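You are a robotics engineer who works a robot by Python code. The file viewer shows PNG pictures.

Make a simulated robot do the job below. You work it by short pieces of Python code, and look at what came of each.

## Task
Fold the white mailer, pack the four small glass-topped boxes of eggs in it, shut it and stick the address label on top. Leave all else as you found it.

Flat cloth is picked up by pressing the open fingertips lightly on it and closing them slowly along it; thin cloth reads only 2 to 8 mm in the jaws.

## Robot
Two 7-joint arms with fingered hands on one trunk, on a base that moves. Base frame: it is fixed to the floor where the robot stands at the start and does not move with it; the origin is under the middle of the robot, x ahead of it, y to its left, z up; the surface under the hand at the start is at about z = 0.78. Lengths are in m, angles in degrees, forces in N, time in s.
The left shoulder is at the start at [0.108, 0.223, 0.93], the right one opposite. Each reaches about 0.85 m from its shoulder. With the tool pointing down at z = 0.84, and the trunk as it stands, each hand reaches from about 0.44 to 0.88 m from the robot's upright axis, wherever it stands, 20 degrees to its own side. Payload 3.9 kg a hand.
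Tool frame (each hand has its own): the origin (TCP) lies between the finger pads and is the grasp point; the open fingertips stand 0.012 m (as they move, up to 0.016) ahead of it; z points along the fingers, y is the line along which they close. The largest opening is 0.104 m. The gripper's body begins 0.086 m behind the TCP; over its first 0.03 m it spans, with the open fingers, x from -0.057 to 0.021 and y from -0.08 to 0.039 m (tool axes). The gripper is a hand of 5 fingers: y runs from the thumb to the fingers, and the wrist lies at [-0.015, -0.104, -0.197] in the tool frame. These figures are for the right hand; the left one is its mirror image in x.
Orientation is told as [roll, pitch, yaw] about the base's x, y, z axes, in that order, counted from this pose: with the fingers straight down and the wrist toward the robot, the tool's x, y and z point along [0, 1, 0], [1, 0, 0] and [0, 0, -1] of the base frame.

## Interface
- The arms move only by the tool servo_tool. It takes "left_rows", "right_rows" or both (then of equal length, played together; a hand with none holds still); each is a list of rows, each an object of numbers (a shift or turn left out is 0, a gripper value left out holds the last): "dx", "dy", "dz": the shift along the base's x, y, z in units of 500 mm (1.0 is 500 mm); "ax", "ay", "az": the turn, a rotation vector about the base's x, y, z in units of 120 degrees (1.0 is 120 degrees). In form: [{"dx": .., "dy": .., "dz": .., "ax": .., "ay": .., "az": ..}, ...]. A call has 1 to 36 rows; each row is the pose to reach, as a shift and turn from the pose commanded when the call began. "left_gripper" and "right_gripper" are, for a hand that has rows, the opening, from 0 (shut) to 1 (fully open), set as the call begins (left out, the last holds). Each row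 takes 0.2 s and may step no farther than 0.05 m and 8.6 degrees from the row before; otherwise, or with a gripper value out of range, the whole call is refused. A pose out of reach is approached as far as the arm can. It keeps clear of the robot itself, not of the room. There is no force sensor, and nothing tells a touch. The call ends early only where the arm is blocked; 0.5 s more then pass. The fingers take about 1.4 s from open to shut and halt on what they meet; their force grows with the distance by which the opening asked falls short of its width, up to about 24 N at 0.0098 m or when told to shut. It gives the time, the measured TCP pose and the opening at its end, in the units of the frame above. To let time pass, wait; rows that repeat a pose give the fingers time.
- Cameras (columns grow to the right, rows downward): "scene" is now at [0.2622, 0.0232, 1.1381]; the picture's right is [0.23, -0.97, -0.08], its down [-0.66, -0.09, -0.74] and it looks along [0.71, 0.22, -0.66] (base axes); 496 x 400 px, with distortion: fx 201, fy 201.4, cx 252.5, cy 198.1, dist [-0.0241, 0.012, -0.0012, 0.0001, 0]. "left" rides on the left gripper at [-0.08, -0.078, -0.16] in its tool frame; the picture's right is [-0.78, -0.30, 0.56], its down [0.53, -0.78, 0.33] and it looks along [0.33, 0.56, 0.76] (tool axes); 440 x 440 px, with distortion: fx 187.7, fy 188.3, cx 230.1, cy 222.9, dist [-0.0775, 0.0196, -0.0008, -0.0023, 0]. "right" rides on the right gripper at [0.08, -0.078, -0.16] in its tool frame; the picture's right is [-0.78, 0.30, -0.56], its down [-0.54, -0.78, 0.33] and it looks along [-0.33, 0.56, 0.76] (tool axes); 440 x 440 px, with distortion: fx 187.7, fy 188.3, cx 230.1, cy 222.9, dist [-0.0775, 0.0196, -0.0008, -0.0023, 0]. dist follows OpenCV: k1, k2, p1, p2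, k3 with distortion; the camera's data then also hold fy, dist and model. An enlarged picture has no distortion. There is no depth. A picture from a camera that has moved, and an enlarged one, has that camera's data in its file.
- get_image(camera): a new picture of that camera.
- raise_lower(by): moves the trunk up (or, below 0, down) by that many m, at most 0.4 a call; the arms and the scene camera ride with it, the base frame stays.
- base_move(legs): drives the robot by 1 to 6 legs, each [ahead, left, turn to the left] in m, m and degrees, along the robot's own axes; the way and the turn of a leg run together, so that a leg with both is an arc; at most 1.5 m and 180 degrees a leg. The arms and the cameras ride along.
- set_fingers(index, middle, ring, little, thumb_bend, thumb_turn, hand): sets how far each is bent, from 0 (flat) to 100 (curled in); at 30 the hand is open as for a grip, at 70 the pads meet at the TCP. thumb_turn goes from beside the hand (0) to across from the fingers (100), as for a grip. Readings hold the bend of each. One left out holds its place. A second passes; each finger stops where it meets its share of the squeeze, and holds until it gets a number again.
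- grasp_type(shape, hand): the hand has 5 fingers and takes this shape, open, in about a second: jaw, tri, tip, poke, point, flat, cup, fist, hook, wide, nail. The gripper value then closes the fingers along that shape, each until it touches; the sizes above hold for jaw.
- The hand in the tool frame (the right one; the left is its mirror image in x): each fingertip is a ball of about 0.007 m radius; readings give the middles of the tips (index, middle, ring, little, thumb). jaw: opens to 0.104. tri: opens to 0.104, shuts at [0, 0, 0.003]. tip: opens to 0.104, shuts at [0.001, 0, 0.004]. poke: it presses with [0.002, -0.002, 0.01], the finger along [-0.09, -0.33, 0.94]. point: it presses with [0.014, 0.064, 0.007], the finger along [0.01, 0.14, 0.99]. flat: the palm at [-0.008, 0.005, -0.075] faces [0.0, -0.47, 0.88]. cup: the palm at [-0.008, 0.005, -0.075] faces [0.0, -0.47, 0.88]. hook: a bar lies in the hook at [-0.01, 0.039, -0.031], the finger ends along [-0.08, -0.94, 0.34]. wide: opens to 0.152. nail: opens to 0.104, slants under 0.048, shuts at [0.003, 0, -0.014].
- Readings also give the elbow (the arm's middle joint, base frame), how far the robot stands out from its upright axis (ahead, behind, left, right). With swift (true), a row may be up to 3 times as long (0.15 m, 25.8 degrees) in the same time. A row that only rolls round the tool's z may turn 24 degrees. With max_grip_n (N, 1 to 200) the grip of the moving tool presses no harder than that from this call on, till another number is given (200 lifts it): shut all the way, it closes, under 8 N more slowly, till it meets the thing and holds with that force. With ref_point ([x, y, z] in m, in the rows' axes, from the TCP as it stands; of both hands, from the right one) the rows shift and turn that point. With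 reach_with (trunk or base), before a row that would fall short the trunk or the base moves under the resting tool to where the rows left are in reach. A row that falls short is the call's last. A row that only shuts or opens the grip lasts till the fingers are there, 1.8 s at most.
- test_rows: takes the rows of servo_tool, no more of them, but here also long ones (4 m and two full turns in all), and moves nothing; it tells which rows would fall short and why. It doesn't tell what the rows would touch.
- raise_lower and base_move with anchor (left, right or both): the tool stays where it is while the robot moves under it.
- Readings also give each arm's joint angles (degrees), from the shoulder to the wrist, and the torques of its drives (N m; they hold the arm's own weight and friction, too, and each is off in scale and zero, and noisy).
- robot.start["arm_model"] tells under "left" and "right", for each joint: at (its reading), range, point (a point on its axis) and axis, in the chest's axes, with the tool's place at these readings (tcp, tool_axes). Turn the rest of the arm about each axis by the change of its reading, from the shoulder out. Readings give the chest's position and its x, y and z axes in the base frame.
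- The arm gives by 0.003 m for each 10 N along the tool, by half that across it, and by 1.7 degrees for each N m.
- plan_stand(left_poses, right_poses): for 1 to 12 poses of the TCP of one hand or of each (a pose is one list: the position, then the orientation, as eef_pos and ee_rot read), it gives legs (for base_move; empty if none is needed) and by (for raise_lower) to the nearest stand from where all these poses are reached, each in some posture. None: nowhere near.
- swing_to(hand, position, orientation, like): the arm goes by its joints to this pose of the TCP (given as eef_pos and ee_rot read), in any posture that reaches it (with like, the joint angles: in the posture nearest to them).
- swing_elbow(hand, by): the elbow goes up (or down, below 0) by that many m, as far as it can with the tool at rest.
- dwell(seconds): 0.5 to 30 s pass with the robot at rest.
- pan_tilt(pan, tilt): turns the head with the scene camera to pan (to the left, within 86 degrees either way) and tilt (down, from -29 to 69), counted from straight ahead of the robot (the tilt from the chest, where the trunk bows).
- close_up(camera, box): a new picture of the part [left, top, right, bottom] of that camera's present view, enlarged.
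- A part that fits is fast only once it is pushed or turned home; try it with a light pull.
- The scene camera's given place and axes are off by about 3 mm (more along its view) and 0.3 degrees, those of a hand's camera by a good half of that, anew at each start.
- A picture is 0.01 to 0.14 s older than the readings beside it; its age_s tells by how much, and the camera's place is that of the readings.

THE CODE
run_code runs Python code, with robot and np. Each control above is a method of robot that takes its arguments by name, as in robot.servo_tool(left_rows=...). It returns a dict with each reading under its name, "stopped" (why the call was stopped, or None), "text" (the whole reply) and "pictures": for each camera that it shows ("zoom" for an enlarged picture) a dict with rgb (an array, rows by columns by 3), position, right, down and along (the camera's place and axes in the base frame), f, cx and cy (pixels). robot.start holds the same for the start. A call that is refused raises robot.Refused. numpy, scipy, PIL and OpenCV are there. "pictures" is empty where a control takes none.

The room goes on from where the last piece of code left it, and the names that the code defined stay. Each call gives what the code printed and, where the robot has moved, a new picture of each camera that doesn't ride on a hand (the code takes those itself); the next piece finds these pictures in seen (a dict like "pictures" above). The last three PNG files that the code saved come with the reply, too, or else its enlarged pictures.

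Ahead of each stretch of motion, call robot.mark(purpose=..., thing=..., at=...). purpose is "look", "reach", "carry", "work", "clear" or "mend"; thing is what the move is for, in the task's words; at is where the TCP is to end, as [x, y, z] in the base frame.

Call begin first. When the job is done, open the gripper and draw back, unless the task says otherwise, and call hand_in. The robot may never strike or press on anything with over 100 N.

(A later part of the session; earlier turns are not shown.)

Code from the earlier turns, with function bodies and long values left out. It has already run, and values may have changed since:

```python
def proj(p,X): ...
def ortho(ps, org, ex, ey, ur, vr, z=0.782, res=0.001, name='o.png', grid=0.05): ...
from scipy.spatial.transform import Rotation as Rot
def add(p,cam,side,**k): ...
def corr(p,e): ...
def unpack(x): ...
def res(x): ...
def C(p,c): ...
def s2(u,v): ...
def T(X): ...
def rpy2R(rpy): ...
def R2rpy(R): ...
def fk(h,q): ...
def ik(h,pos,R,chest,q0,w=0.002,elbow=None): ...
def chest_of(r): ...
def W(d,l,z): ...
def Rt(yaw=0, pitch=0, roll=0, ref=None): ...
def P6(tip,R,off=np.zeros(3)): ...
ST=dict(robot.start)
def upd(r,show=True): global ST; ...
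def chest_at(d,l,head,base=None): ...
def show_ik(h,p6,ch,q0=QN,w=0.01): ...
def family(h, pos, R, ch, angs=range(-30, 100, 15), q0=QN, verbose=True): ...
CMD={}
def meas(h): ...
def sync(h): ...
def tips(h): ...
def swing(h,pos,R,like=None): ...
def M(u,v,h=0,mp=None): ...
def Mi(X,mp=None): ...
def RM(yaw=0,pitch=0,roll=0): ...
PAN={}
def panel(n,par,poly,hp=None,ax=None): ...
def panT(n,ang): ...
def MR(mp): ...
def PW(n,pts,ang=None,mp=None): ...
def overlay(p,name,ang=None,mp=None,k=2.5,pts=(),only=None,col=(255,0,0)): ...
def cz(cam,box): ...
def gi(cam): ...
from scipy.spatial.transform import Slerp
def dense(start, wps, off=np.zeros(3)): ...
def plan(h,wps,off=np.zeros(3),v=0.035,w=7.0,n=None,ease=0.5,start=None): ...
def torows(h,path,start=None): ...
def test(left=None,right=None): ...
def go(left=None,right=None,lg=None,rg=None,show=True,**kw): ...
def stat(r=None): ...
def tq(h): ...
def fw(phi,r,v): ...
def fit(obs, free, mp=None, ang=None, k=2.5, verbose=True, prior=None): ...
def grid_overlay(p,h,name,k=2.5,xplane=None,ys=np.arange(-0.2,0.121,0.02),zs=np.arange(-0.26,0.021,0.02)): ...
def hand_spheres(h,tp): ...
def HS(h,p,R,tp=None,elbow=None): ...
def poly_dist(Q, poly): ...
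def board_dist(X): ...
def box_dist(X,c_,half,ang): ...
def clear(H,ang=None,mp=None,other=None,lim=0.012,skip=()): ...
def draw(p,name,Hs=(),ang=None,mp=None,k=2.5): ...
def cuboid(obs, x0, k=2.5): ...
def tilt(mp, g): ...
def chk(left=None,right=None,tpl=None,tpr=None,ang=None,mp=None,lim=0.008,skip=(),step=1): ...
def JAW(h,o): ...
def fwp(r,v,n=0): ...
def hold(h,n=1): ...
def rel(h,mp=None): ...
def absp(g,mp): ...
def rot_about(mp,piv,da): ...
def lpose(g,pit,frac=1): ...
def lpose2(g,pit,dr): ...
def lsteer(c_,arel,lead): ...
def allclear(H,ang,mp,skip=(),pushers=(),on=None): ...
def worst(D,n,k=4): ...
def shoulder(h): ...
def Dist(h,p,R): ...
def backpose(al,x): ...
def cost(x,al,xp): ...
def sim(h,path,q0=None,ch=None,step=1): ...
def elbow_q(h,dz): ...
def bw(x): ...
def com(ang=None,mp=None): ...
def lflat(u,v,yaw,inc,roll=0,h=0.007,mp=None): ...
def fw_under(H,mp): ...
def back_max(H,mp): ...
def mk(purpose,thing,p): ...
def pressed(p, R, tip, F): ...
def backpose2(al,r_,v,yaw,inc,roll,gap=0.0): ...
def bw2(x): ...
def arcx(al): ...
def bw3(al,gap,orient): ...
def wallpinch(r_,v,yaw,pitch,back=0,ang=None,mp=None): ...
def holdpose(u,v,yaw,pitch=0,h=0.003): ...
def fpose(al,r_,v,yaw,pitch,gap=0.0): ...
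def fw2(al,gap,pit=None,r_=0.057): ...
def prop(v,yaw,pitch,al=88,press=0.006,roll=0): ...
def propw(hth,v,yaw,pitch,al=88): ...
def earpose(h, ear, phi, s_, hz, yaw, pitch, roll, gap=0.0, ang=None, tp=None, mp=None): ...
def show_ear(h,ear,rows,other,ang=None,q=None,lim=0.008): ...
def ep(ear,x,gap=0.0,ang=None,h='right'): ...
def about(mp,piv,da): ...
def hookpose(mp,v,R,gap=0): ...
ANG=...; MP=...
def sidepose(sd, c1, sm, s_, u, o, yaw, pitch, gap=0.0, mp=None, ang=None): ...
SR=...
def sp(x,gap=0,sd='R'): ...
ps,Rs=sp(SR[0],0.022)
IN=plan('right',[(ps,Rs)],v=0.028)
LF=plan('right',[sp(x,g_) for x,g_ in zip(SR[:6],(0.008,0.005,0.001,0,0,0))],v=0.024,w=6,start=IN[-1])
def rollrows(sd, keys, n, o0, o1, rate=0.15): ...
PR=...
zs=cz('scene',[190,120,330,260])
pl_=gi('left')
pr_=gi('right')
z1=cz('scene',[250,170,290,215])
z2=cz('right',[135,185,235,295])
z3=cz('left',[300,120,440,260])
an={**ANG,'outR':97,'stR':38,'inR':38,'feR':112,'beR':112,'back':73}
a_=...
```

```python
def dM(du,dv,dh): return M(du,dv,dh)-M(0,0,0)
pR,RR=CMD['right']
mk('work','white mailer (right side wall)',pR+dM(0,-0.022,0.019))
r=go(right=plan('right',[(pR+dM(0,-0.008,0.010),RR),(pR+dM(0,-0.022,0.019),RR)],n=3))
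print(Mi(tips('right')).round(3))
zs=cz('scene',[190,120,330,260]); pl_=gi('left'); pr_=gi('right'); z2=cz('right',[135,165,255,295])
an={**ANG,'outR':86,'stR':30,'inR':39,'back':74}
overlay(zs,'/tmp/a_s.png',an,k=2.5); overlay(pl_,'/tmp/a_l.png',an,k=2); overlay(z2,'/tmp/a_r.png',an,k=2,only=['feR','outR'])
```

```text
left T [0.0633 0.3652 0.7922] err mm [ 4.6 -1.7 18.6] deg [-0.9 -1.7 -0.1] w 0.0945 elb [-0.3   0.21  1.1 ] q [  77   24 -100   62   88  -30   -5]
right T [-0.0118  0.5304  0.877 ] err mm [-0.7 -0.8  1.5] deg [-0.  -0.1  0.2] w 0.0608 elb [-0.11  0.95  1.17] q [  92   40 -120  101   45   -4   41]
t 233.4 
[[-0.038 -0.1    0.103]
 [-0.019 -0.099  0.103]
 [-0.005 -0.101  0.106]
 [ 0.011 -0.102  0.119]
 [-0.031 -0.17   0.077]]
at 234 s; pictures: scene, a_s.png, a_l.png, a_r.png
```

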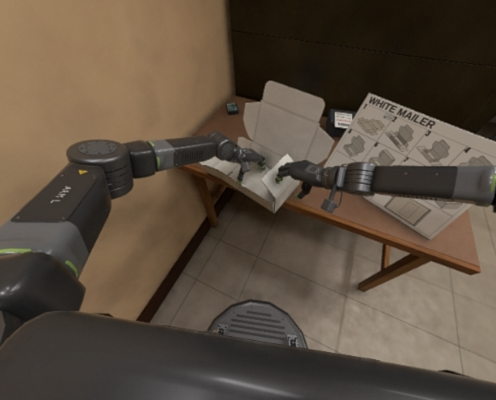

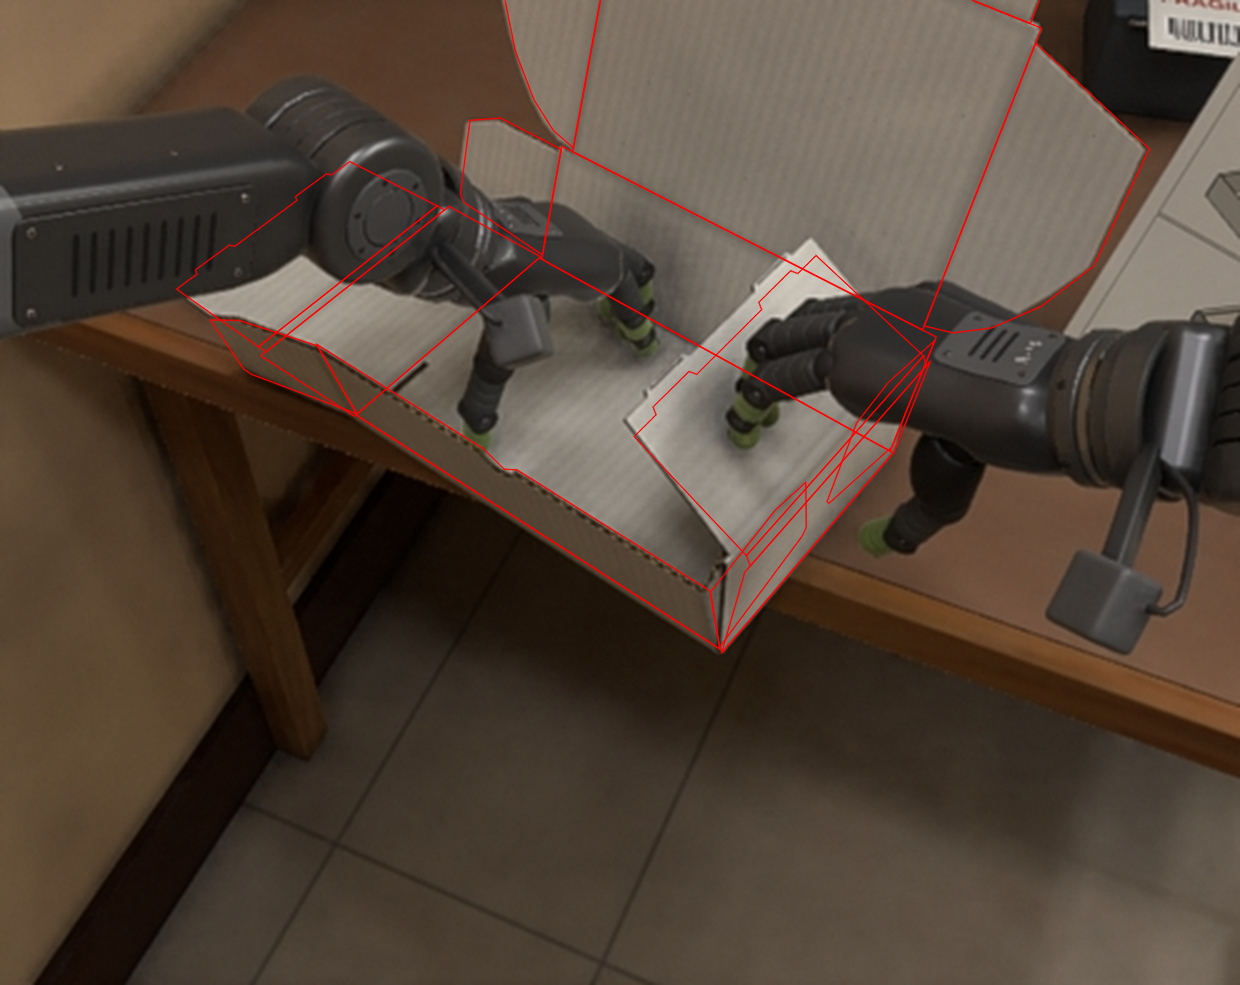

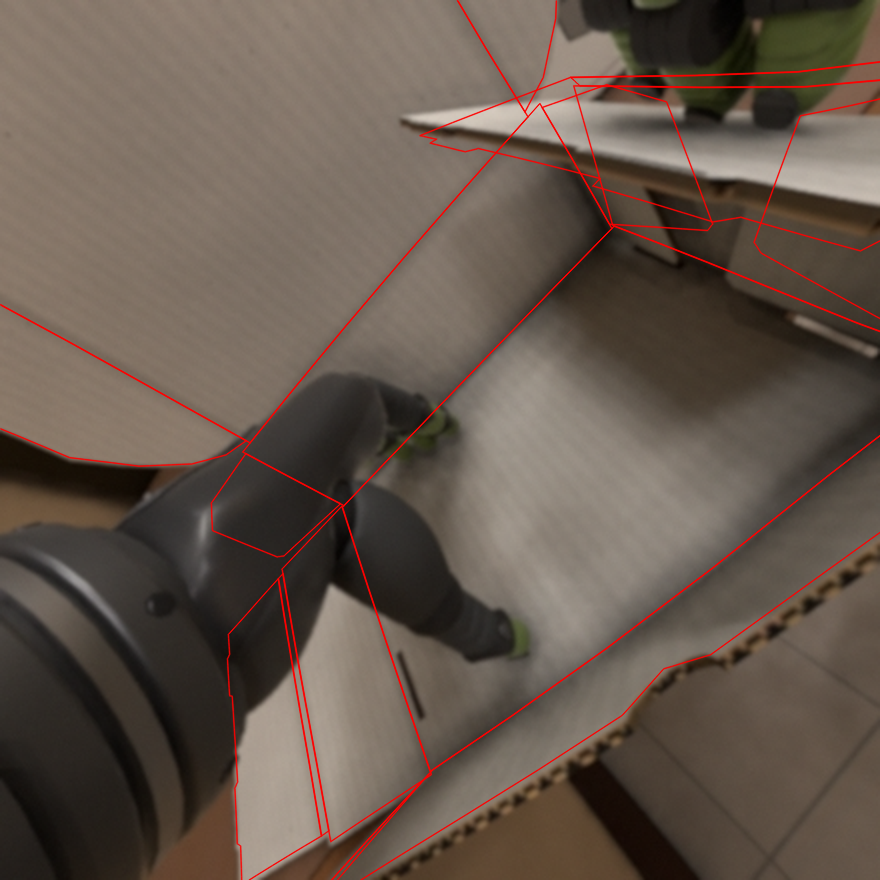

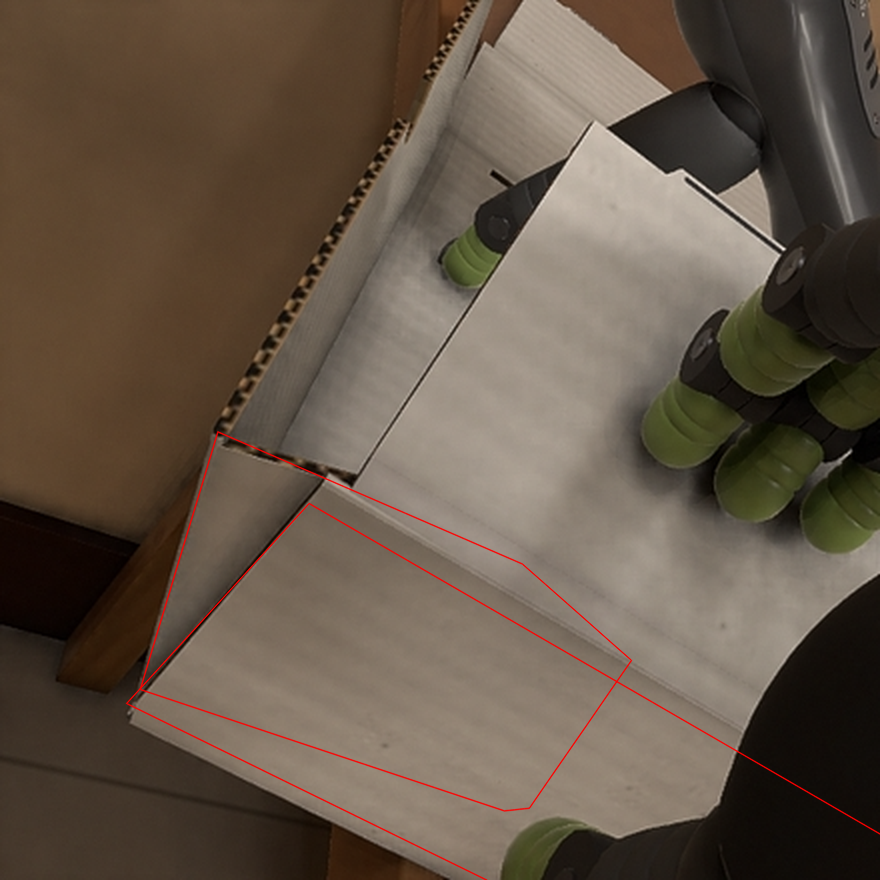

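```python
pR,RR=CMD['right']
r=go(right=plan('right',[(pR+dM(0,-0.002,-0.016),RR),(pR+dM(0,-0.001,-0.034),RR)],n=5))
print(Mi(tips('right')).round(3))
zs=cz('scene',[190,120,330,260]); pl_=gi('left'); pr_=gi('right'); z2=cz('right',[135,165,255,295])
an={**ANG,'outR':88,'stR':58,'inR':59,'back':80,'front':82}
overlay(zs,'/tmp/a_s.png',an,k=2.5); overlay(pl_,'/tmp/a_l.png',an,k=2); overlay(z2,'/tmp/a_r.png',an,k=2,only=['feR','outR'])
```

```text
left T [0.062  0.3677 0.7928] err mm [ 2.6 -3.7 19.2] deg [-0.9 -1.9 -0.2] w 0.0948 elb [-0.3   0.21  1.09] q [  76   24 -100   62   88  -30   -6]
right T [-0.0114  0.5275  0.8582] err mm [ 1.   2.7 16.7] deg [ 2.4 -1.7  0.7] w 0.0627 elb [-0.11  0.95  1.14] q [  85   41 -115   98   41   -1   39]
t 237.0 
[[-0.038 -0.096  0.087]
 [-0.022 -0.095  0.088]
 [-0.005 -0.098  0.089]
 [ 0.011 -0.1    0.102]
 [-0.031 -0.167  0.057]]
at 237 s; pictures: scene, a_s.png, a_l.png, a_r.png
```

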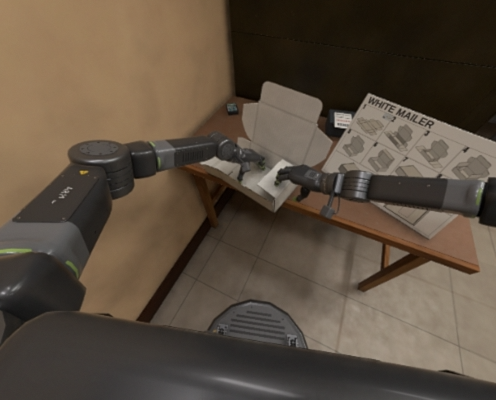

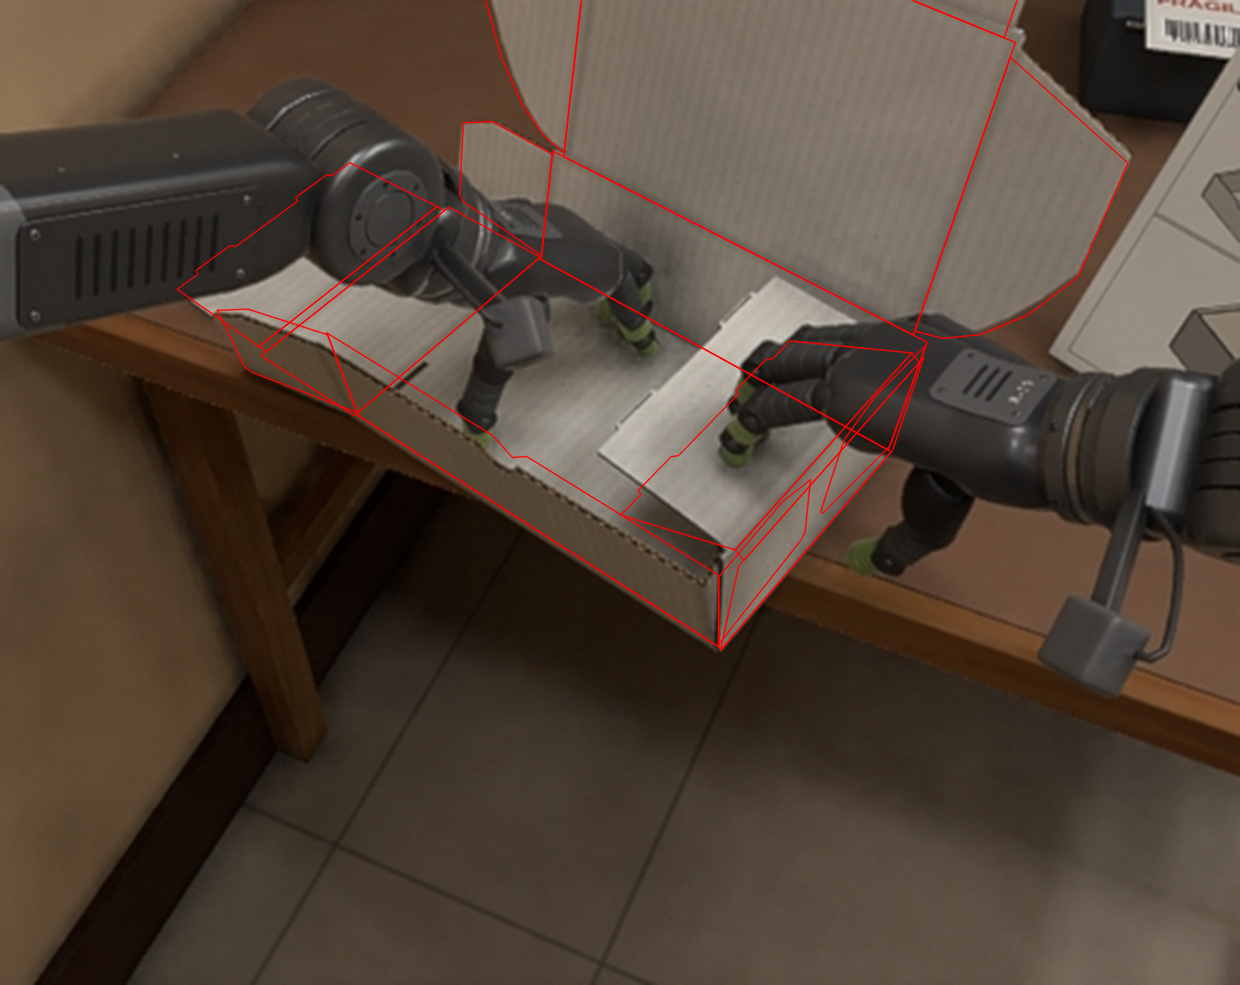

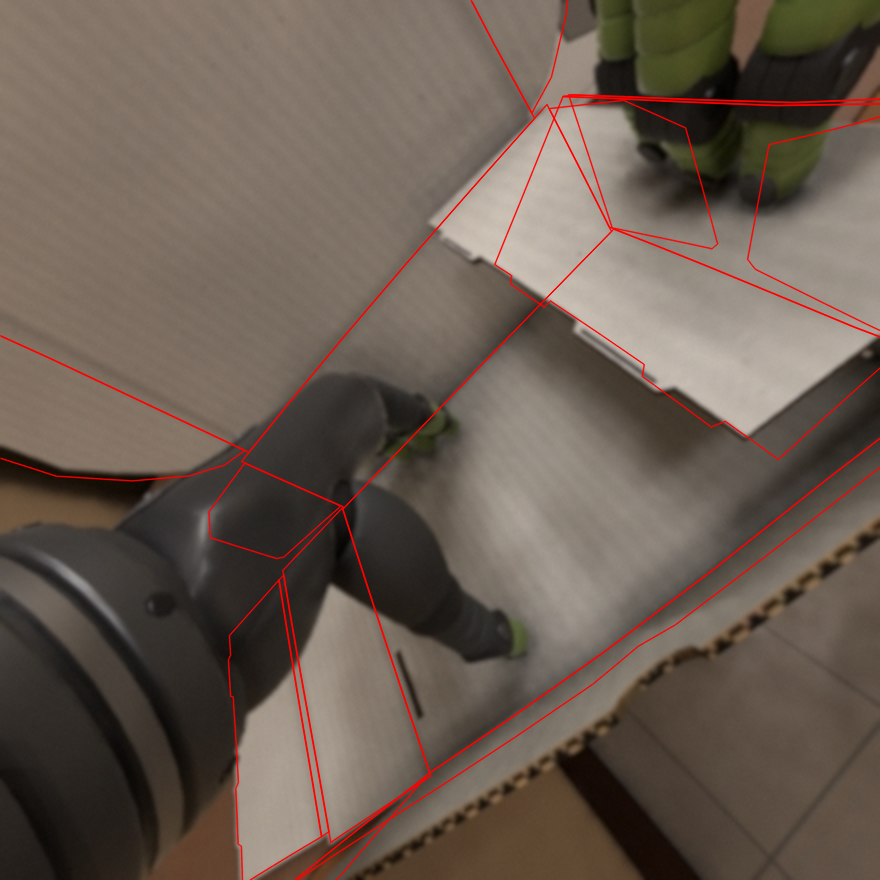

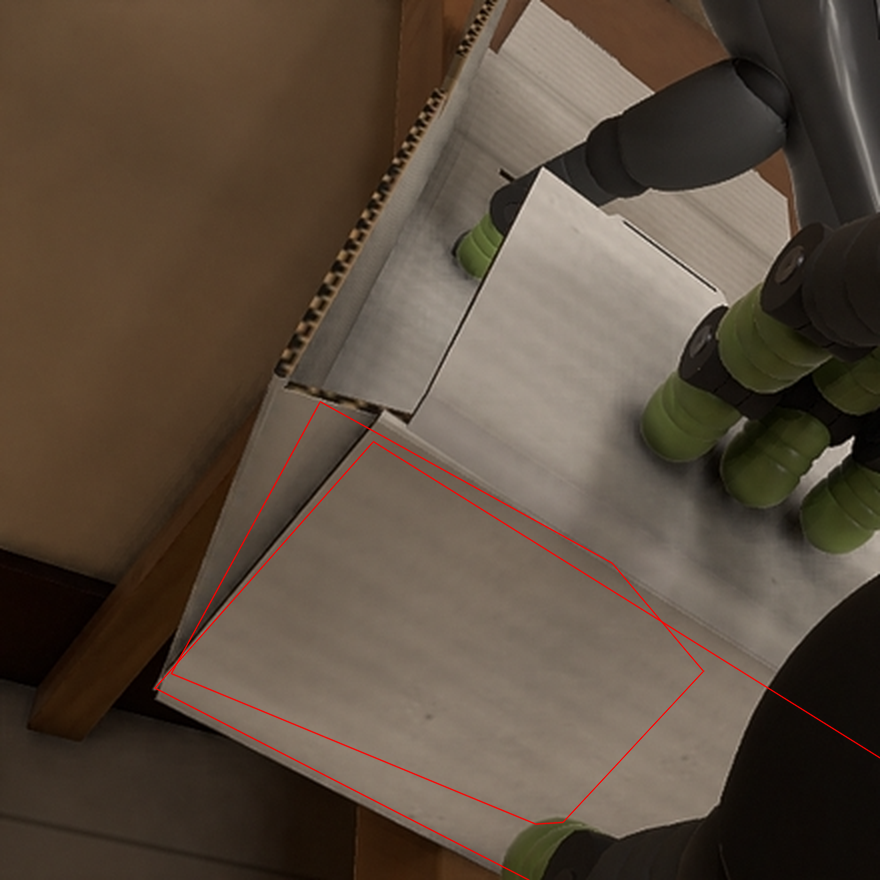

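```python
import inspect
print(MP,ANG)
stat()
p1=cz('scene',[190,120,330,260])
p2=gi('right'); p3=gi('left')
```

```text
{'c': array([0.447 , 0.2086, 0.7836]), 'a': np.float64(-30.73082398094832), 'p': 0, 'r': 0} {'floor': 0.0, 'front': 76, 'back': 71, 'lid': np.float64(-0.00037041400783100744), 'tuck': 0.0, 'feL': np.float64(-11.3037269887866), 'beL': np.float64(-7.373327258045353), 'duL': 0.0, 'outL': 0.0, 'stL': 0.0, 'inL': 0.0, 'feR': 90, 'beR': 90, 'duR': 0, 'outR': 0.0, 'stR': 0.0, 'inR': 0.0}
left T [0.062  0.3677 0.7928] err mm [ 2.6 -3.7 19.2] deg [-0.9 -1.9 -0.2] w 0.0948 elb [-0.3   0.21  1.09] q [  76   24 -100   62   88  -30   -6]
right T [-0.0114  0.5275  0.8582] err mm [ 1.   2.7 16.7] deg [ 2.4 -1.7  0.7] w 0.0627 elb [-0.11  0.95  1.14] q [  85   41 -115   98   41   -1   39]
at 239 s; pictures: 381_zoom.png
```

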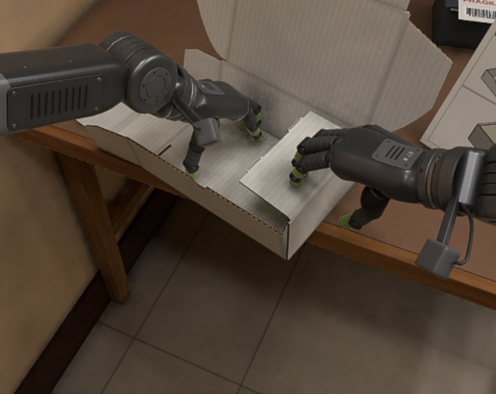

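```python
A={**ANG,'front':75,'back':79,'outR':91,'stR':47,'inR':43,'feR':102,'beR':108}
overlay(p2,'a.png',A,MP,k=2.5,only=['floor','outR','inR','stR','front','back','feR','beR'])
overlay(p3,'b.png',A,MP,k=2.5,only=['floor','outR','inR','stR','front','back','feR','beR'])
overlay(p1,'c.png',A,MP,k=2.5,only=['floor','outR','inR','stR','front','back','feR','beR'])
for n in ['outR','stR','inR','feR','beR','front','back']: print(n,{k:(np.round(v,4).tolist() if isinstance(v,np.ndarray) else v) for k,v in PAN[n].items()})
```

```text
outR {'par': 'floor', 'poly': [[-0.0828, -0.1255, 0.0], [-0.0828, -0.2005, 0.0], [0.0828, -0.2005, 0.0], [0.0828, -0.1255, 0.0]], 'hp': [0.0, -0.1255, 0.0], 'ax': [-1.0, 0.0, 0.0]}
stR {'par': 'outR', 'poly': [[-0.0785, -0.2005, 0.0], [-0.0785, -0.2068, 0.0], [0.0785, -0.2068, 0.0], [0.0785, -0.2005, 0.0]], 'hp': [0.0, -0.2005, 0.0], 'ax': [-1.0, 0.0, 0.0]}
inR {'par': 'stR', 'poly': [[-0.0785, -0.2068, 0.0], [-0.0755, -0.2805, 0.0], [-0.059, -0.2805, 0.0], [-0.057, -0.284, 0.0], [-0.029, -0.284, 0.0], [-0.027, -0.2805, 0.0], [0.027, -0.2805, 0.0], [0.029, -0.284, 0.0], [0.057, -0.284, 0.0], [0.059, -0.2805, 0.0], [0.0755, -0.2805, 0.0], [0.0785, -0.2068, 0.0]], 'hp': [0.0, -0.2068, 0.0], 'ax': [-1.0, 0.0, 0.0]}
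feR {'par': 'front', 'poly': [[-0.0845, -0.1236, 0.0], [-0.0845, -0.196, 0.0], [-0.088, -0.2, 0.0], [-0.1383, -0.2, 0.0], [-0.151, -0.175, 0.0], [-0.1545, -0.1236, 0.0]], 'hp': [0.0, -0.1236, 0.0], 'ax': [-1.0, 0.0, 0.0]}
beR {'par': 'back', 'poly': [[0.0845, -0.1236, 0.0], [0.0845, -0.196, 0.0], [0.088, -0.2, 0.0], [0.1383, -0.2, 0.0], [0.151, -0.175, 0.0], [0.1545, -0.1236, 0.0]], 'hp': [0.0, -0.1236, 0.0], 'ax': [-1.0, 0.0, 0.0]}
front {'par': 'floor', 'poly': [[-0.0815, -0.1236, 0.0], [-0.1561, -0.1236, 0.0], [-0.1561, -0.0107, 0.0], [-0.146, 0.0, 0.0], [-0.1561, 0.0107, 0.0], [-0.1561, 0.1236, 0.0], [-0.0815, 0.1236, 0.0]], 'hp': [-0.0815, 0.0, 0.0], 'ax': [0.0, 1.0, 0.0]}
back {'par': 'floor', 'poly': [[0.0815, -0.1236, 0.0], [0.1565, -0.1236, 0.0], [0.1565, 0.1236, 0.0], [0.0815, 0.1236, 0.0]], 'hp': [0.0815, 0.0, 0.0], 'ax': [0.0, -1.0, 0.0]}
at 239 s; pictures: a.png, b.png, c.png
```

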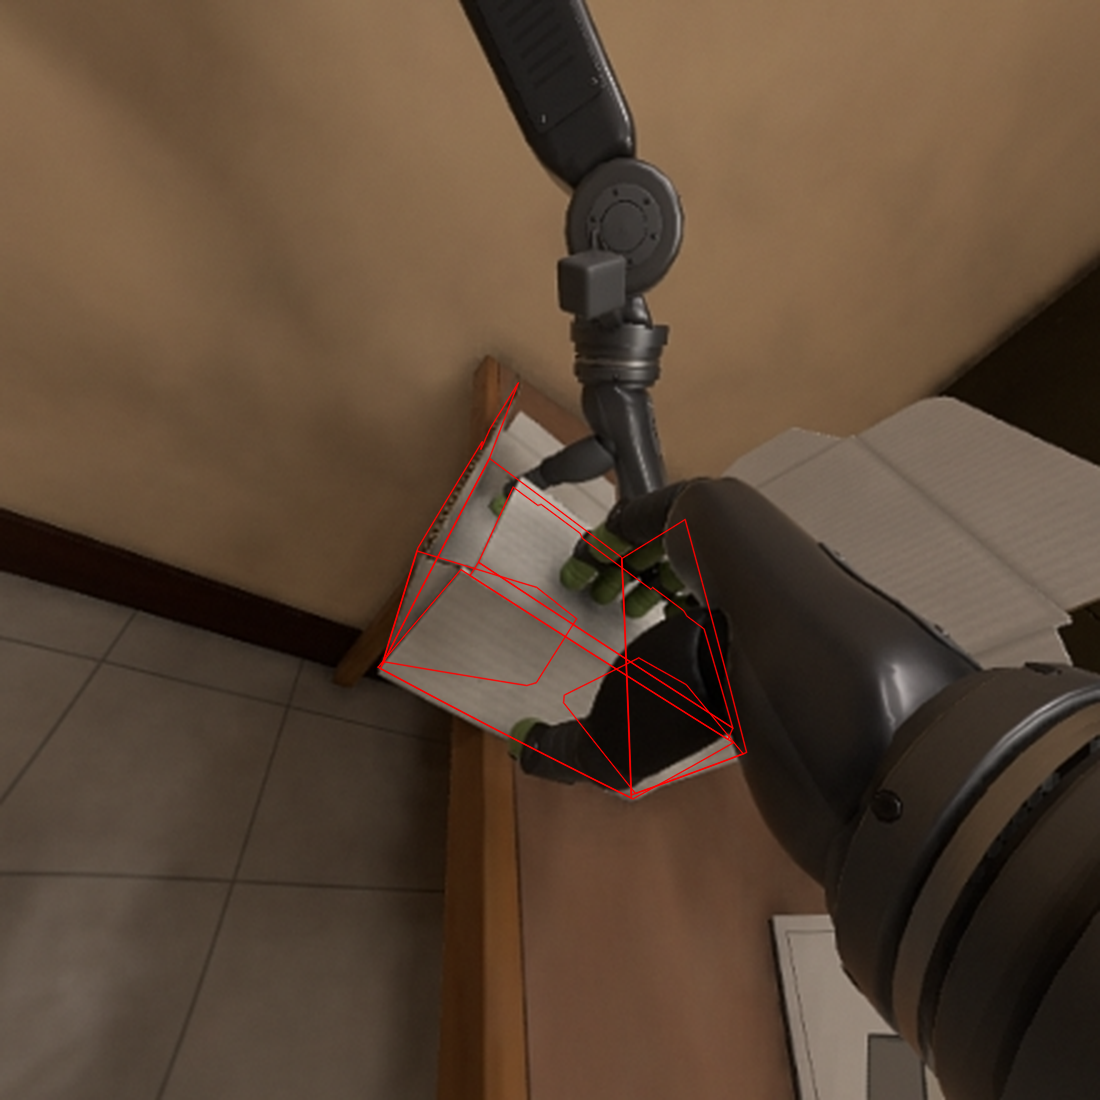

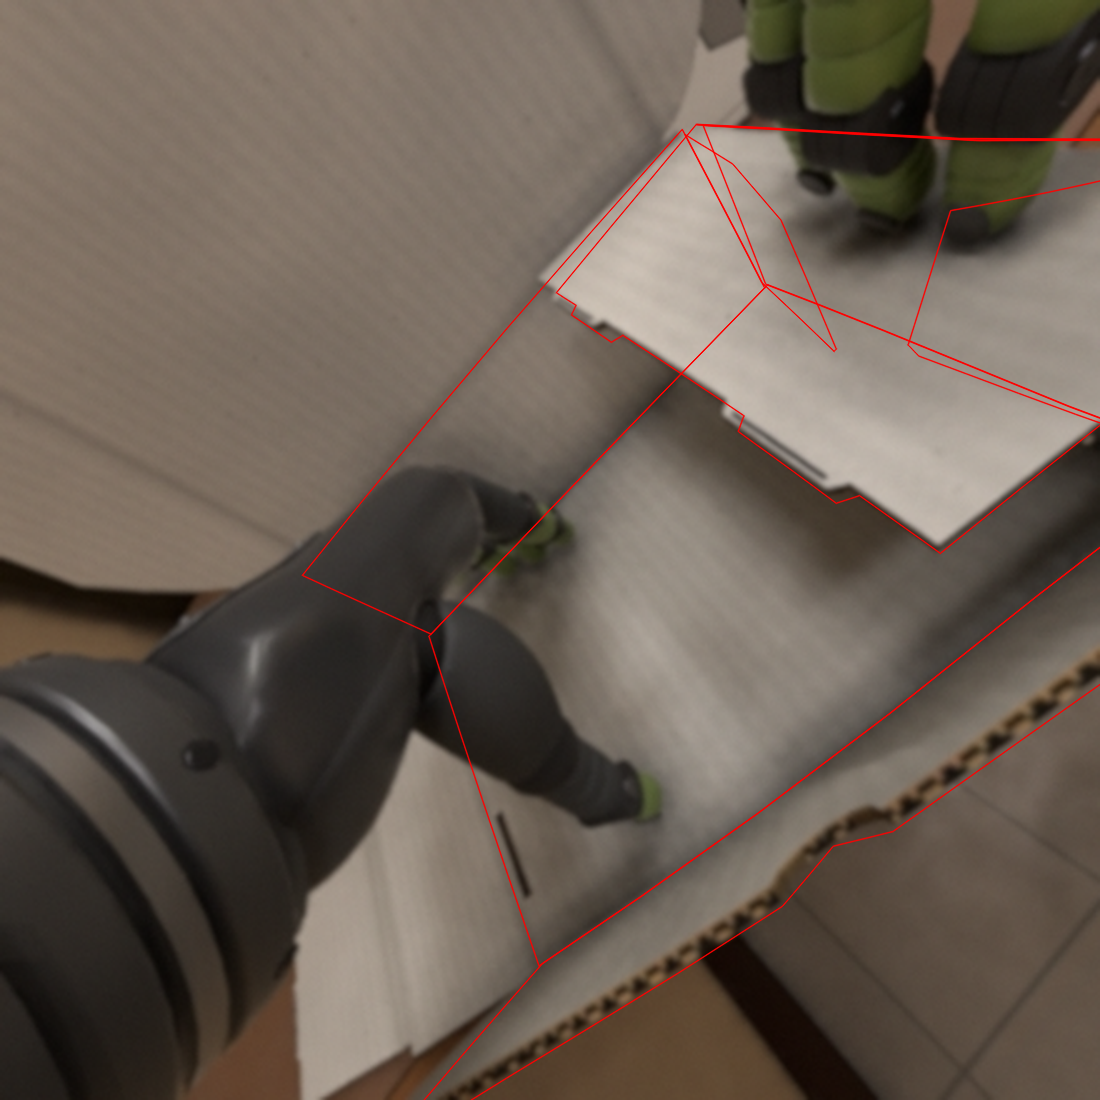

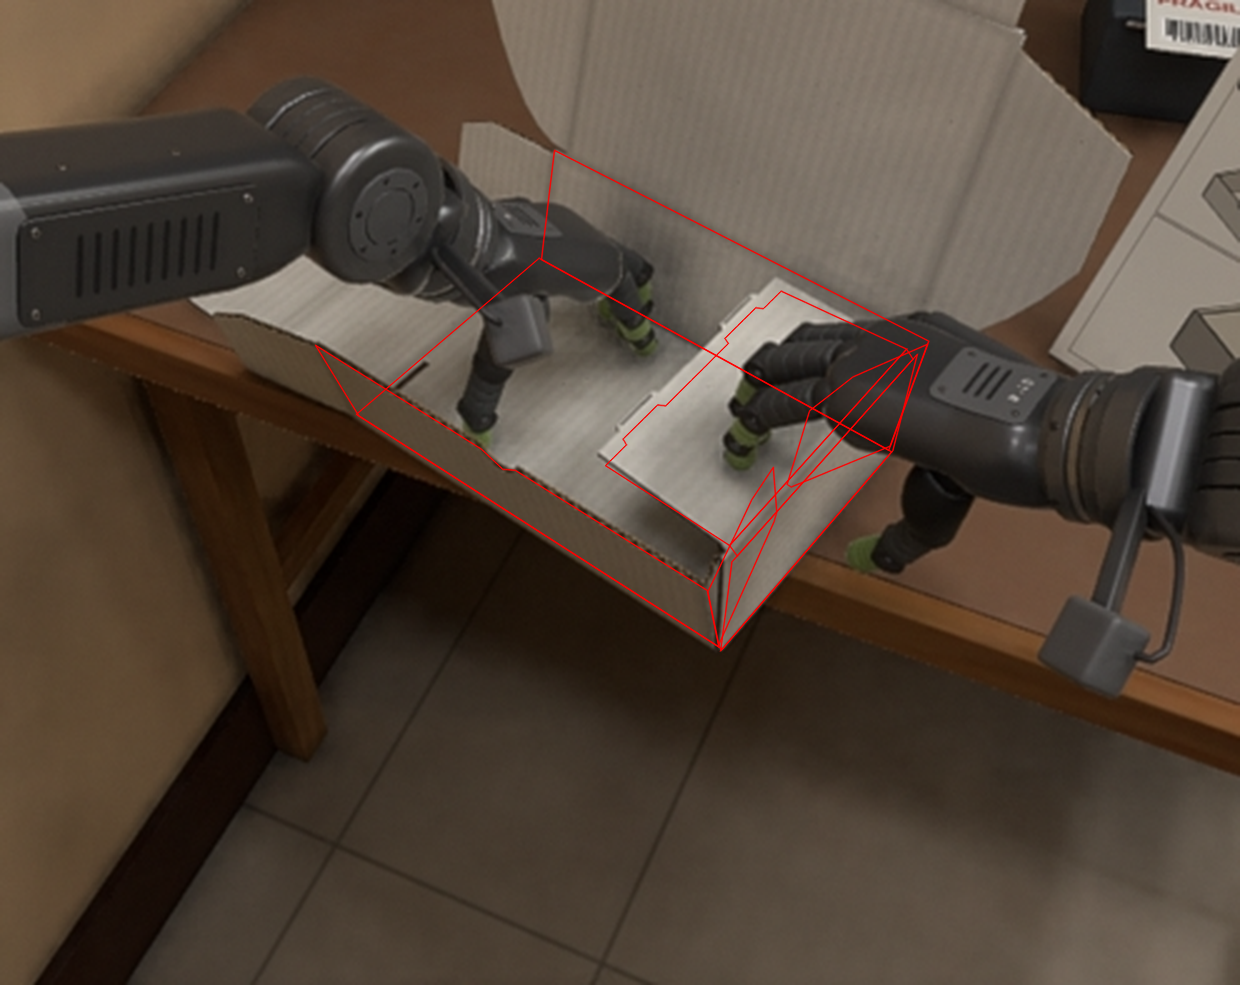

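```python
print({k:v for k,v in ST.items() if k.startswith('right') or k=='t'})
print(Mi(tips('right')).round(4)); print(Mi(CMD['right'][0]))
```

```text
{'t': 237.0, 'right_eef_pos': [0.3521, 0.1107, 0.8582], 'right_ee_rot': [-0.3, -23.9, 60.1], 'right_grip_width': 0.0627, 'right_shape': 'jaw', 'right_bend': [46.0, 46.0, 47.0, 47.0, 46.0, 99.0], 'right_fingertips': [[0.0058, 0.0389, 0.0034], [-0.0103, 0.0395, 0.0029], [-0.0267, 0.037, 0.0009], [-0.0427, 0.0399, -0.0117], [-0.0004, -0.0383, 0.0025]], 'right_joint angles': [85.2, 41.1, -115.2, 98.0, 41.3, -1.3, 38.8], 'right_joint torques': [3.82, 0.85, -3.54, -2.51, -0.31, -3.41, -0.27], 'right_elbow': [0.1364, -0.2703, 1.1423], "right joints allow a turn about the tool's z of": [170.0, -290.0], 'right hand out of reach, approached as far as the arm can': 'row 1'}
[[-0.0379 -0.0958  0.0872]
 [-0.0218 -0.0952  0.088 ]
 [-0.0053 -0.0981  0.0889]
 [ 0.0106 -0.1004  0.1017]
 [-0.0306 -0.1667  0.0568]]
[-0.031  -0.1355  0.0579]
at 239 s; pictures: none, as the robot has not moved
```

```python
def offs(h):
    p,R=meas(h); return p-CMD[h][0], R@CMD[h][1].T
def tipat(h,u,v,hh,yaw,pitch,y,roll=0):
    R=RM(yaw,pitch,roll); sg=1 if h=='right' else -1
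    return M(u,v,hh)-R@np.array([-0.011*sg,y,0.004]),R
e,eR=offs('right')
p,R=tipat('right',-0.020,-0.092,0.066,90,-19,0.025)
tgt=(p-e-np.array([0,0,0.003]),eR.T@R)
print(Mi(tgt[0]),Mi(p+R@np.array([0,-0.022,0.003])))
p0,R0=CMD['right']
dy=R0[:,1]*0.014
# first rows make up for the closing fingers
path=[]
sl=Slerp([0,1],Rot.from_matrix([R0,tgt[1]]))
for a,b in[(0.5,0.1),(1,0.25),(1,0.45),(1,0.65),(1,0.85),(1,1)]:
    path.append((p0+dy*a+(tgt[0]-p0-dy)*b,sl(b).as_matrix()))
sim('right',path,step=5)
mk('work','right inner wall of the mailer',tgt[0])
r=go(right=path,rg=0.28)
print(Mi(tips('right')).round(4),tq('right'))
pl=gi('left'); ps=cz('scene',[190,120,330,260]); pr=gi('right')
A={**A,'stR':65,'inR':60}
overlay(pl,'a.png',A,MP,k=2.5,only=['floor','outR','inR','stR','front','back'])
overlay(ps,'b.png',A,MP,k=2.5,only=['floor','outR','inR','stR','front','back'])
```

```text
[-0.0305 -0.1198  0.042 ] [-0.031  -0.1368  0.0516]
0 [  87.   38. -118.   95.   43.   -2.   40.] [-0.11  0.94  1.15] 
5 [  89.   32. -123.   92.   46.   -3.   42.] [-0.1   0.91  1.16] 
min elbow l 0.909
STOPPED stopped in row 6 (right hand): the arm was blocked; the commanded pose is now the measured one t: 240.8
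left_eef_pos: [0.4758, 0.2436, 0.793]
left_ee_rot: [0.5, -2.1, -43.2]
left_grip_width: 0.0905
left_shape: jaw
left_bend: [31.0, 35.0, 30.0, 31.0, 38.0, 96.0]
left_fingertips: [[-0.0057, 0.0575, 0.0034], [0.0099, 0.0523, 0.0053], [0.0269, 0.0606, 0.0001], [0.0426, 0.0574, -0.0184], [-0.0034, -0.0569, 0.001]]
left_joint angles: [76.6, 24.2, -99.8, 62.0, 88.3, -30.2, -6.0]
left_joint torques
left T [0.0687 0.3646 0.793 ] err mm [ 9.9 -2.7 19.4] deg [-1.1 -1.9 -0.5] w 0.0905 elb [-0.3   0.21  1.1 ] q [  77   24 -100   62   88  -30   -6]
right T [-0.003   0.509   0.8664] err mm [ 5.9  4.8 40.8] deg [ 5.9 -3.2  1.4] w 0.0309 elb [-0.1   0.93  1.16] q [  89   38 -118   97   44   -2   40]
t 240.8 
[[-0.0343 -0.0929  0.088 ]
 [-0.0172 -0.0894  0.0898]
 [-0.0012 -0.0911  0.0919]
 [ 0.0141 -0.0929  0.103 ]
 [-0.0279 -0.1304  0.0726]] [13.34 -0.14  3.74  0.06 -0.06 -0.35 -0.02]
at 241 s; pictures: scene, a.png, b.png
```

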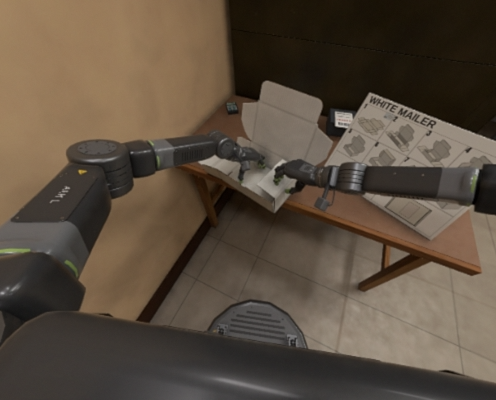

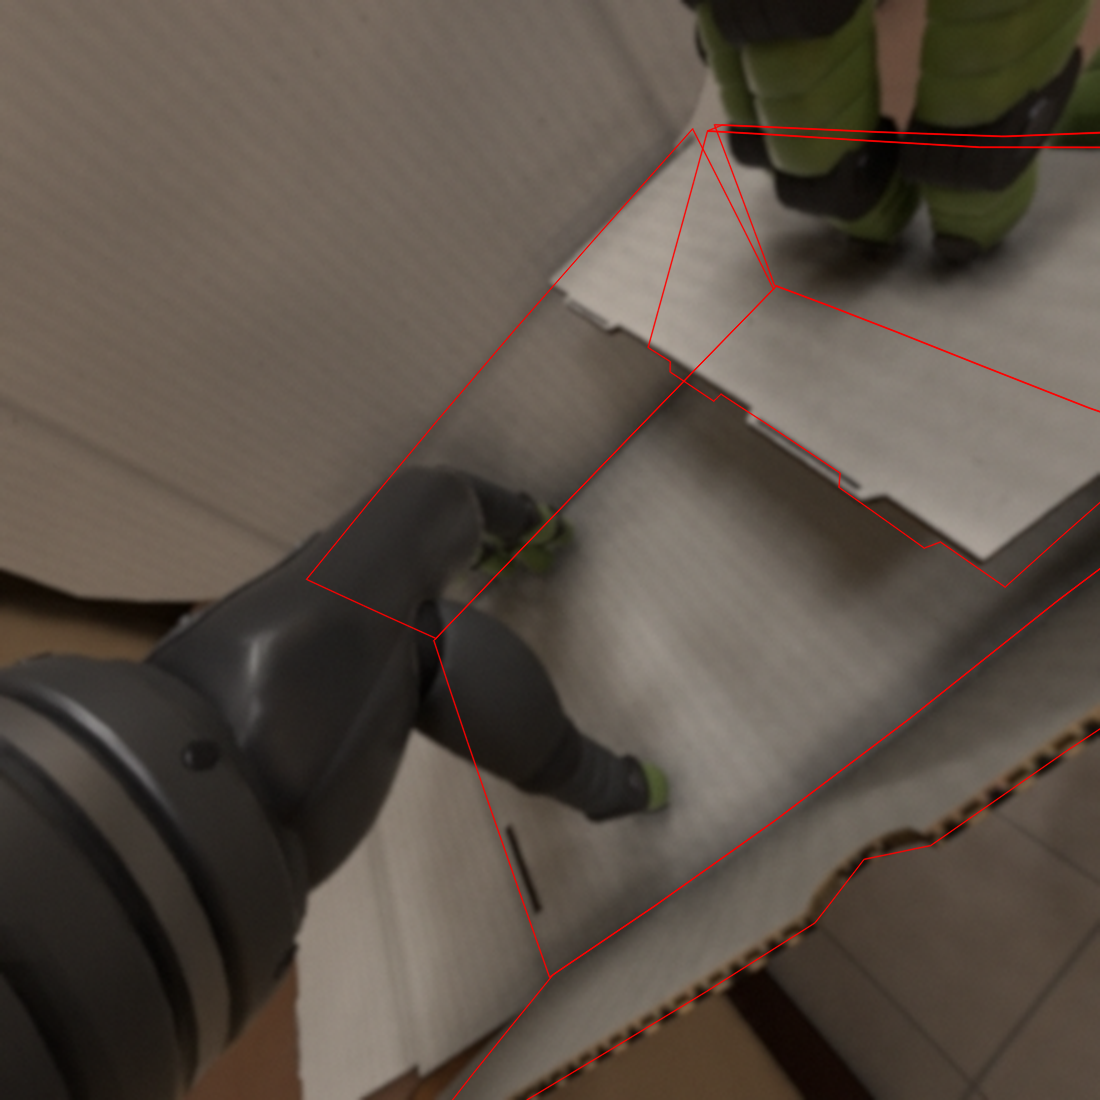

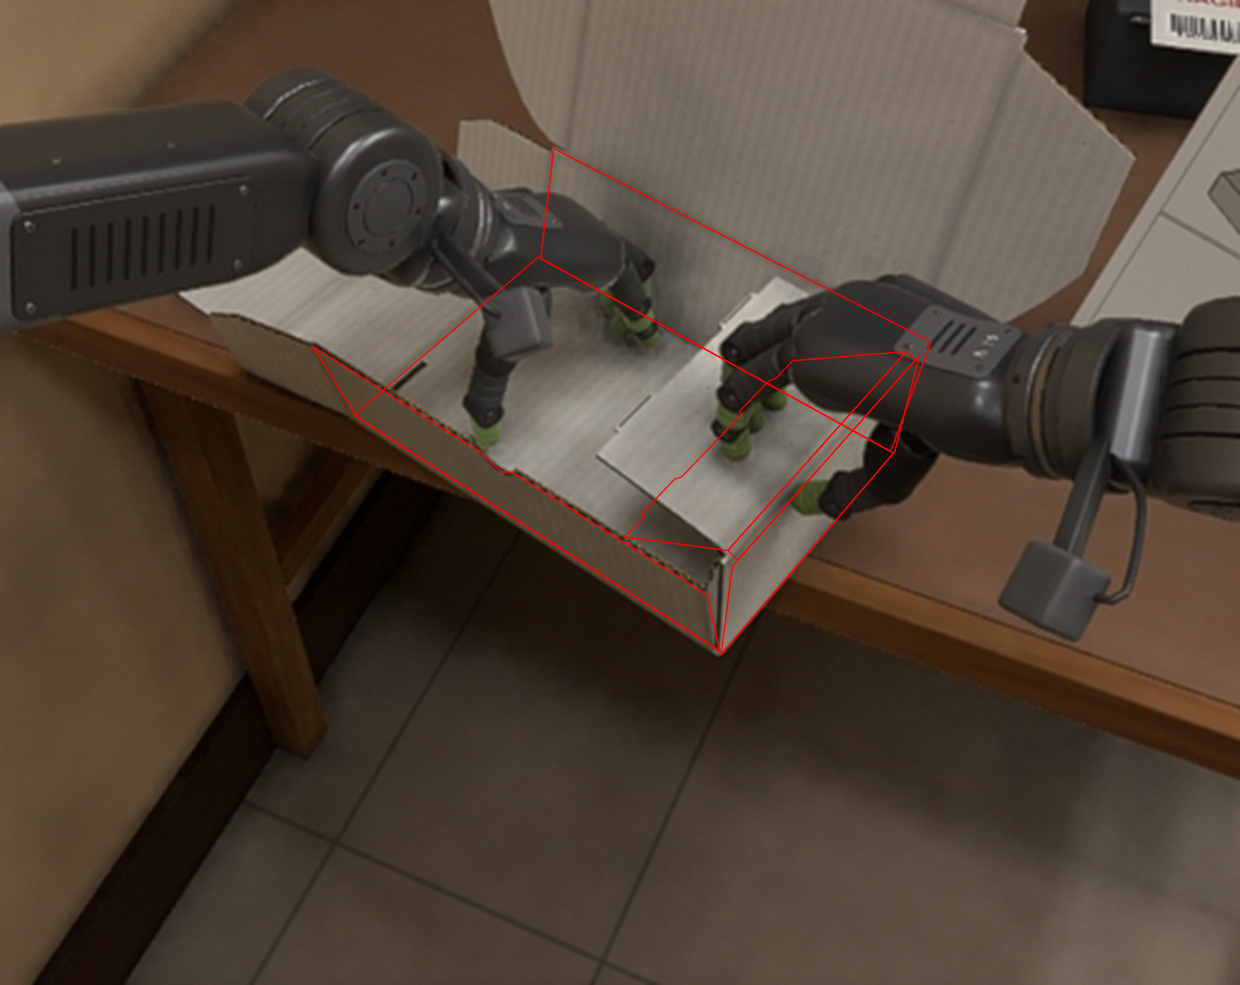

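```python
print(r['text'][:1500])
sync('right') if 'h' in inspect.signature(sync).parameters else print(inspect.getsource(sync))
def box_at(p,X,half):
    q=proj(p,X)[0]; Hh,Ww=p['rgb'].shape[:2]; b=[q[0]-half,q[1]-half,q[0]+half,q[1]+half]
    return [max(0,b[0]),max(0,b[1]),min(Ww,b[2]),min(Hh,b[3])]
sc=gi('scene')
z1=cz('scene',box_at(sc,M(-0.07,-0.11,0.06),25))
z2=cz('right',box_at(pr,M(-0.07,-0.115,0.06),55))
z3=cz('left',box_at(pl,M(0.0,-0.08,0.06),120))
for z,n in[(z1,'a.png'),(z2,'b.png'),(z3,'c.png')]:
    overlay(z,n,only=[],k=2.5)
```

```text
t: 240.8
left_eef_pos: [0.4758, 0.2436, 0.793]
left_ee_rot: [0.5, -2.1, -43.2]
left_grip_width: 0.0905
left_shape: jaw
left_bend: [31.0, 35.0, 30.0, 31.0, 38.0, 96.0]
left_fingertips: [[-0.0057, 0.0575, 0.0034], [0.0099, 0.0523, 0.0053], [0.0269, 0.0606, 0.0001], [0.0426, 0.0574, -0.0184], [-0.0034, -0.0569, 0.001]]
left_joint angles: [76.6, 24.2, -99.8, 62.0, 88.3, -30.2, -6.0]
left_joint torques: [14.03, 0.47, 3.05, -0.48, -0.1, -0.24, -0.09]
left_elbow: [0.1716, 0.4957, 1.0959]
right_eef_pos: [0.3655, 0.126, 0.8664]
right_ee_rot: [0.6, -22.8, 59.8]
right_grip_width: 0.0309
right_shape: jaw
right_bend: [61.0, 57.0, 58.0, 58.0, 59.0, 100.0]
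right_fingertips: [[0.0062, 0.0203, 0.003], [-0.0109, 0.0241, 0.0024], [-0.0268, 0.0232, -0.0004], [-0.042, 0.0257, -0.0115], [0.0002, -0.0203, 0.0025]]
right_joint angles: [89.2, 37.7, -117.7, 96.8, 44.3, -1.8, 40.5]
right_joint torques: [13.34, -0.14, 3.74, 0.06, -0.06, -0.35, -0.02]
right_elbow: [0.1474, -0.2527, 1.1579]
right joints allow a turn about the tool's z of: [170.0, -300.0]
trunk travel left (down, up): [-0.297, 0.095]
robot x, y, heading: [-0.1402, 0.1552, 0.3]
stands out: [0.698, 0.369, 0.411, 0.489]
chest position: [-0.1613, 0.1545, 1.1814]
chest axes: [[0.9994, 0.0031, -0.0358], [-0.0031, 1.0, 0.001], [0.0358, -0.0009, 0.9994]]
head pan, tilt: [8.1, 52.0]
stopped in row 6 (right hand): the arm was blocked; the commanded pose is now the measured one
at 243 s; pictures: a.png, b.png, c.png
```

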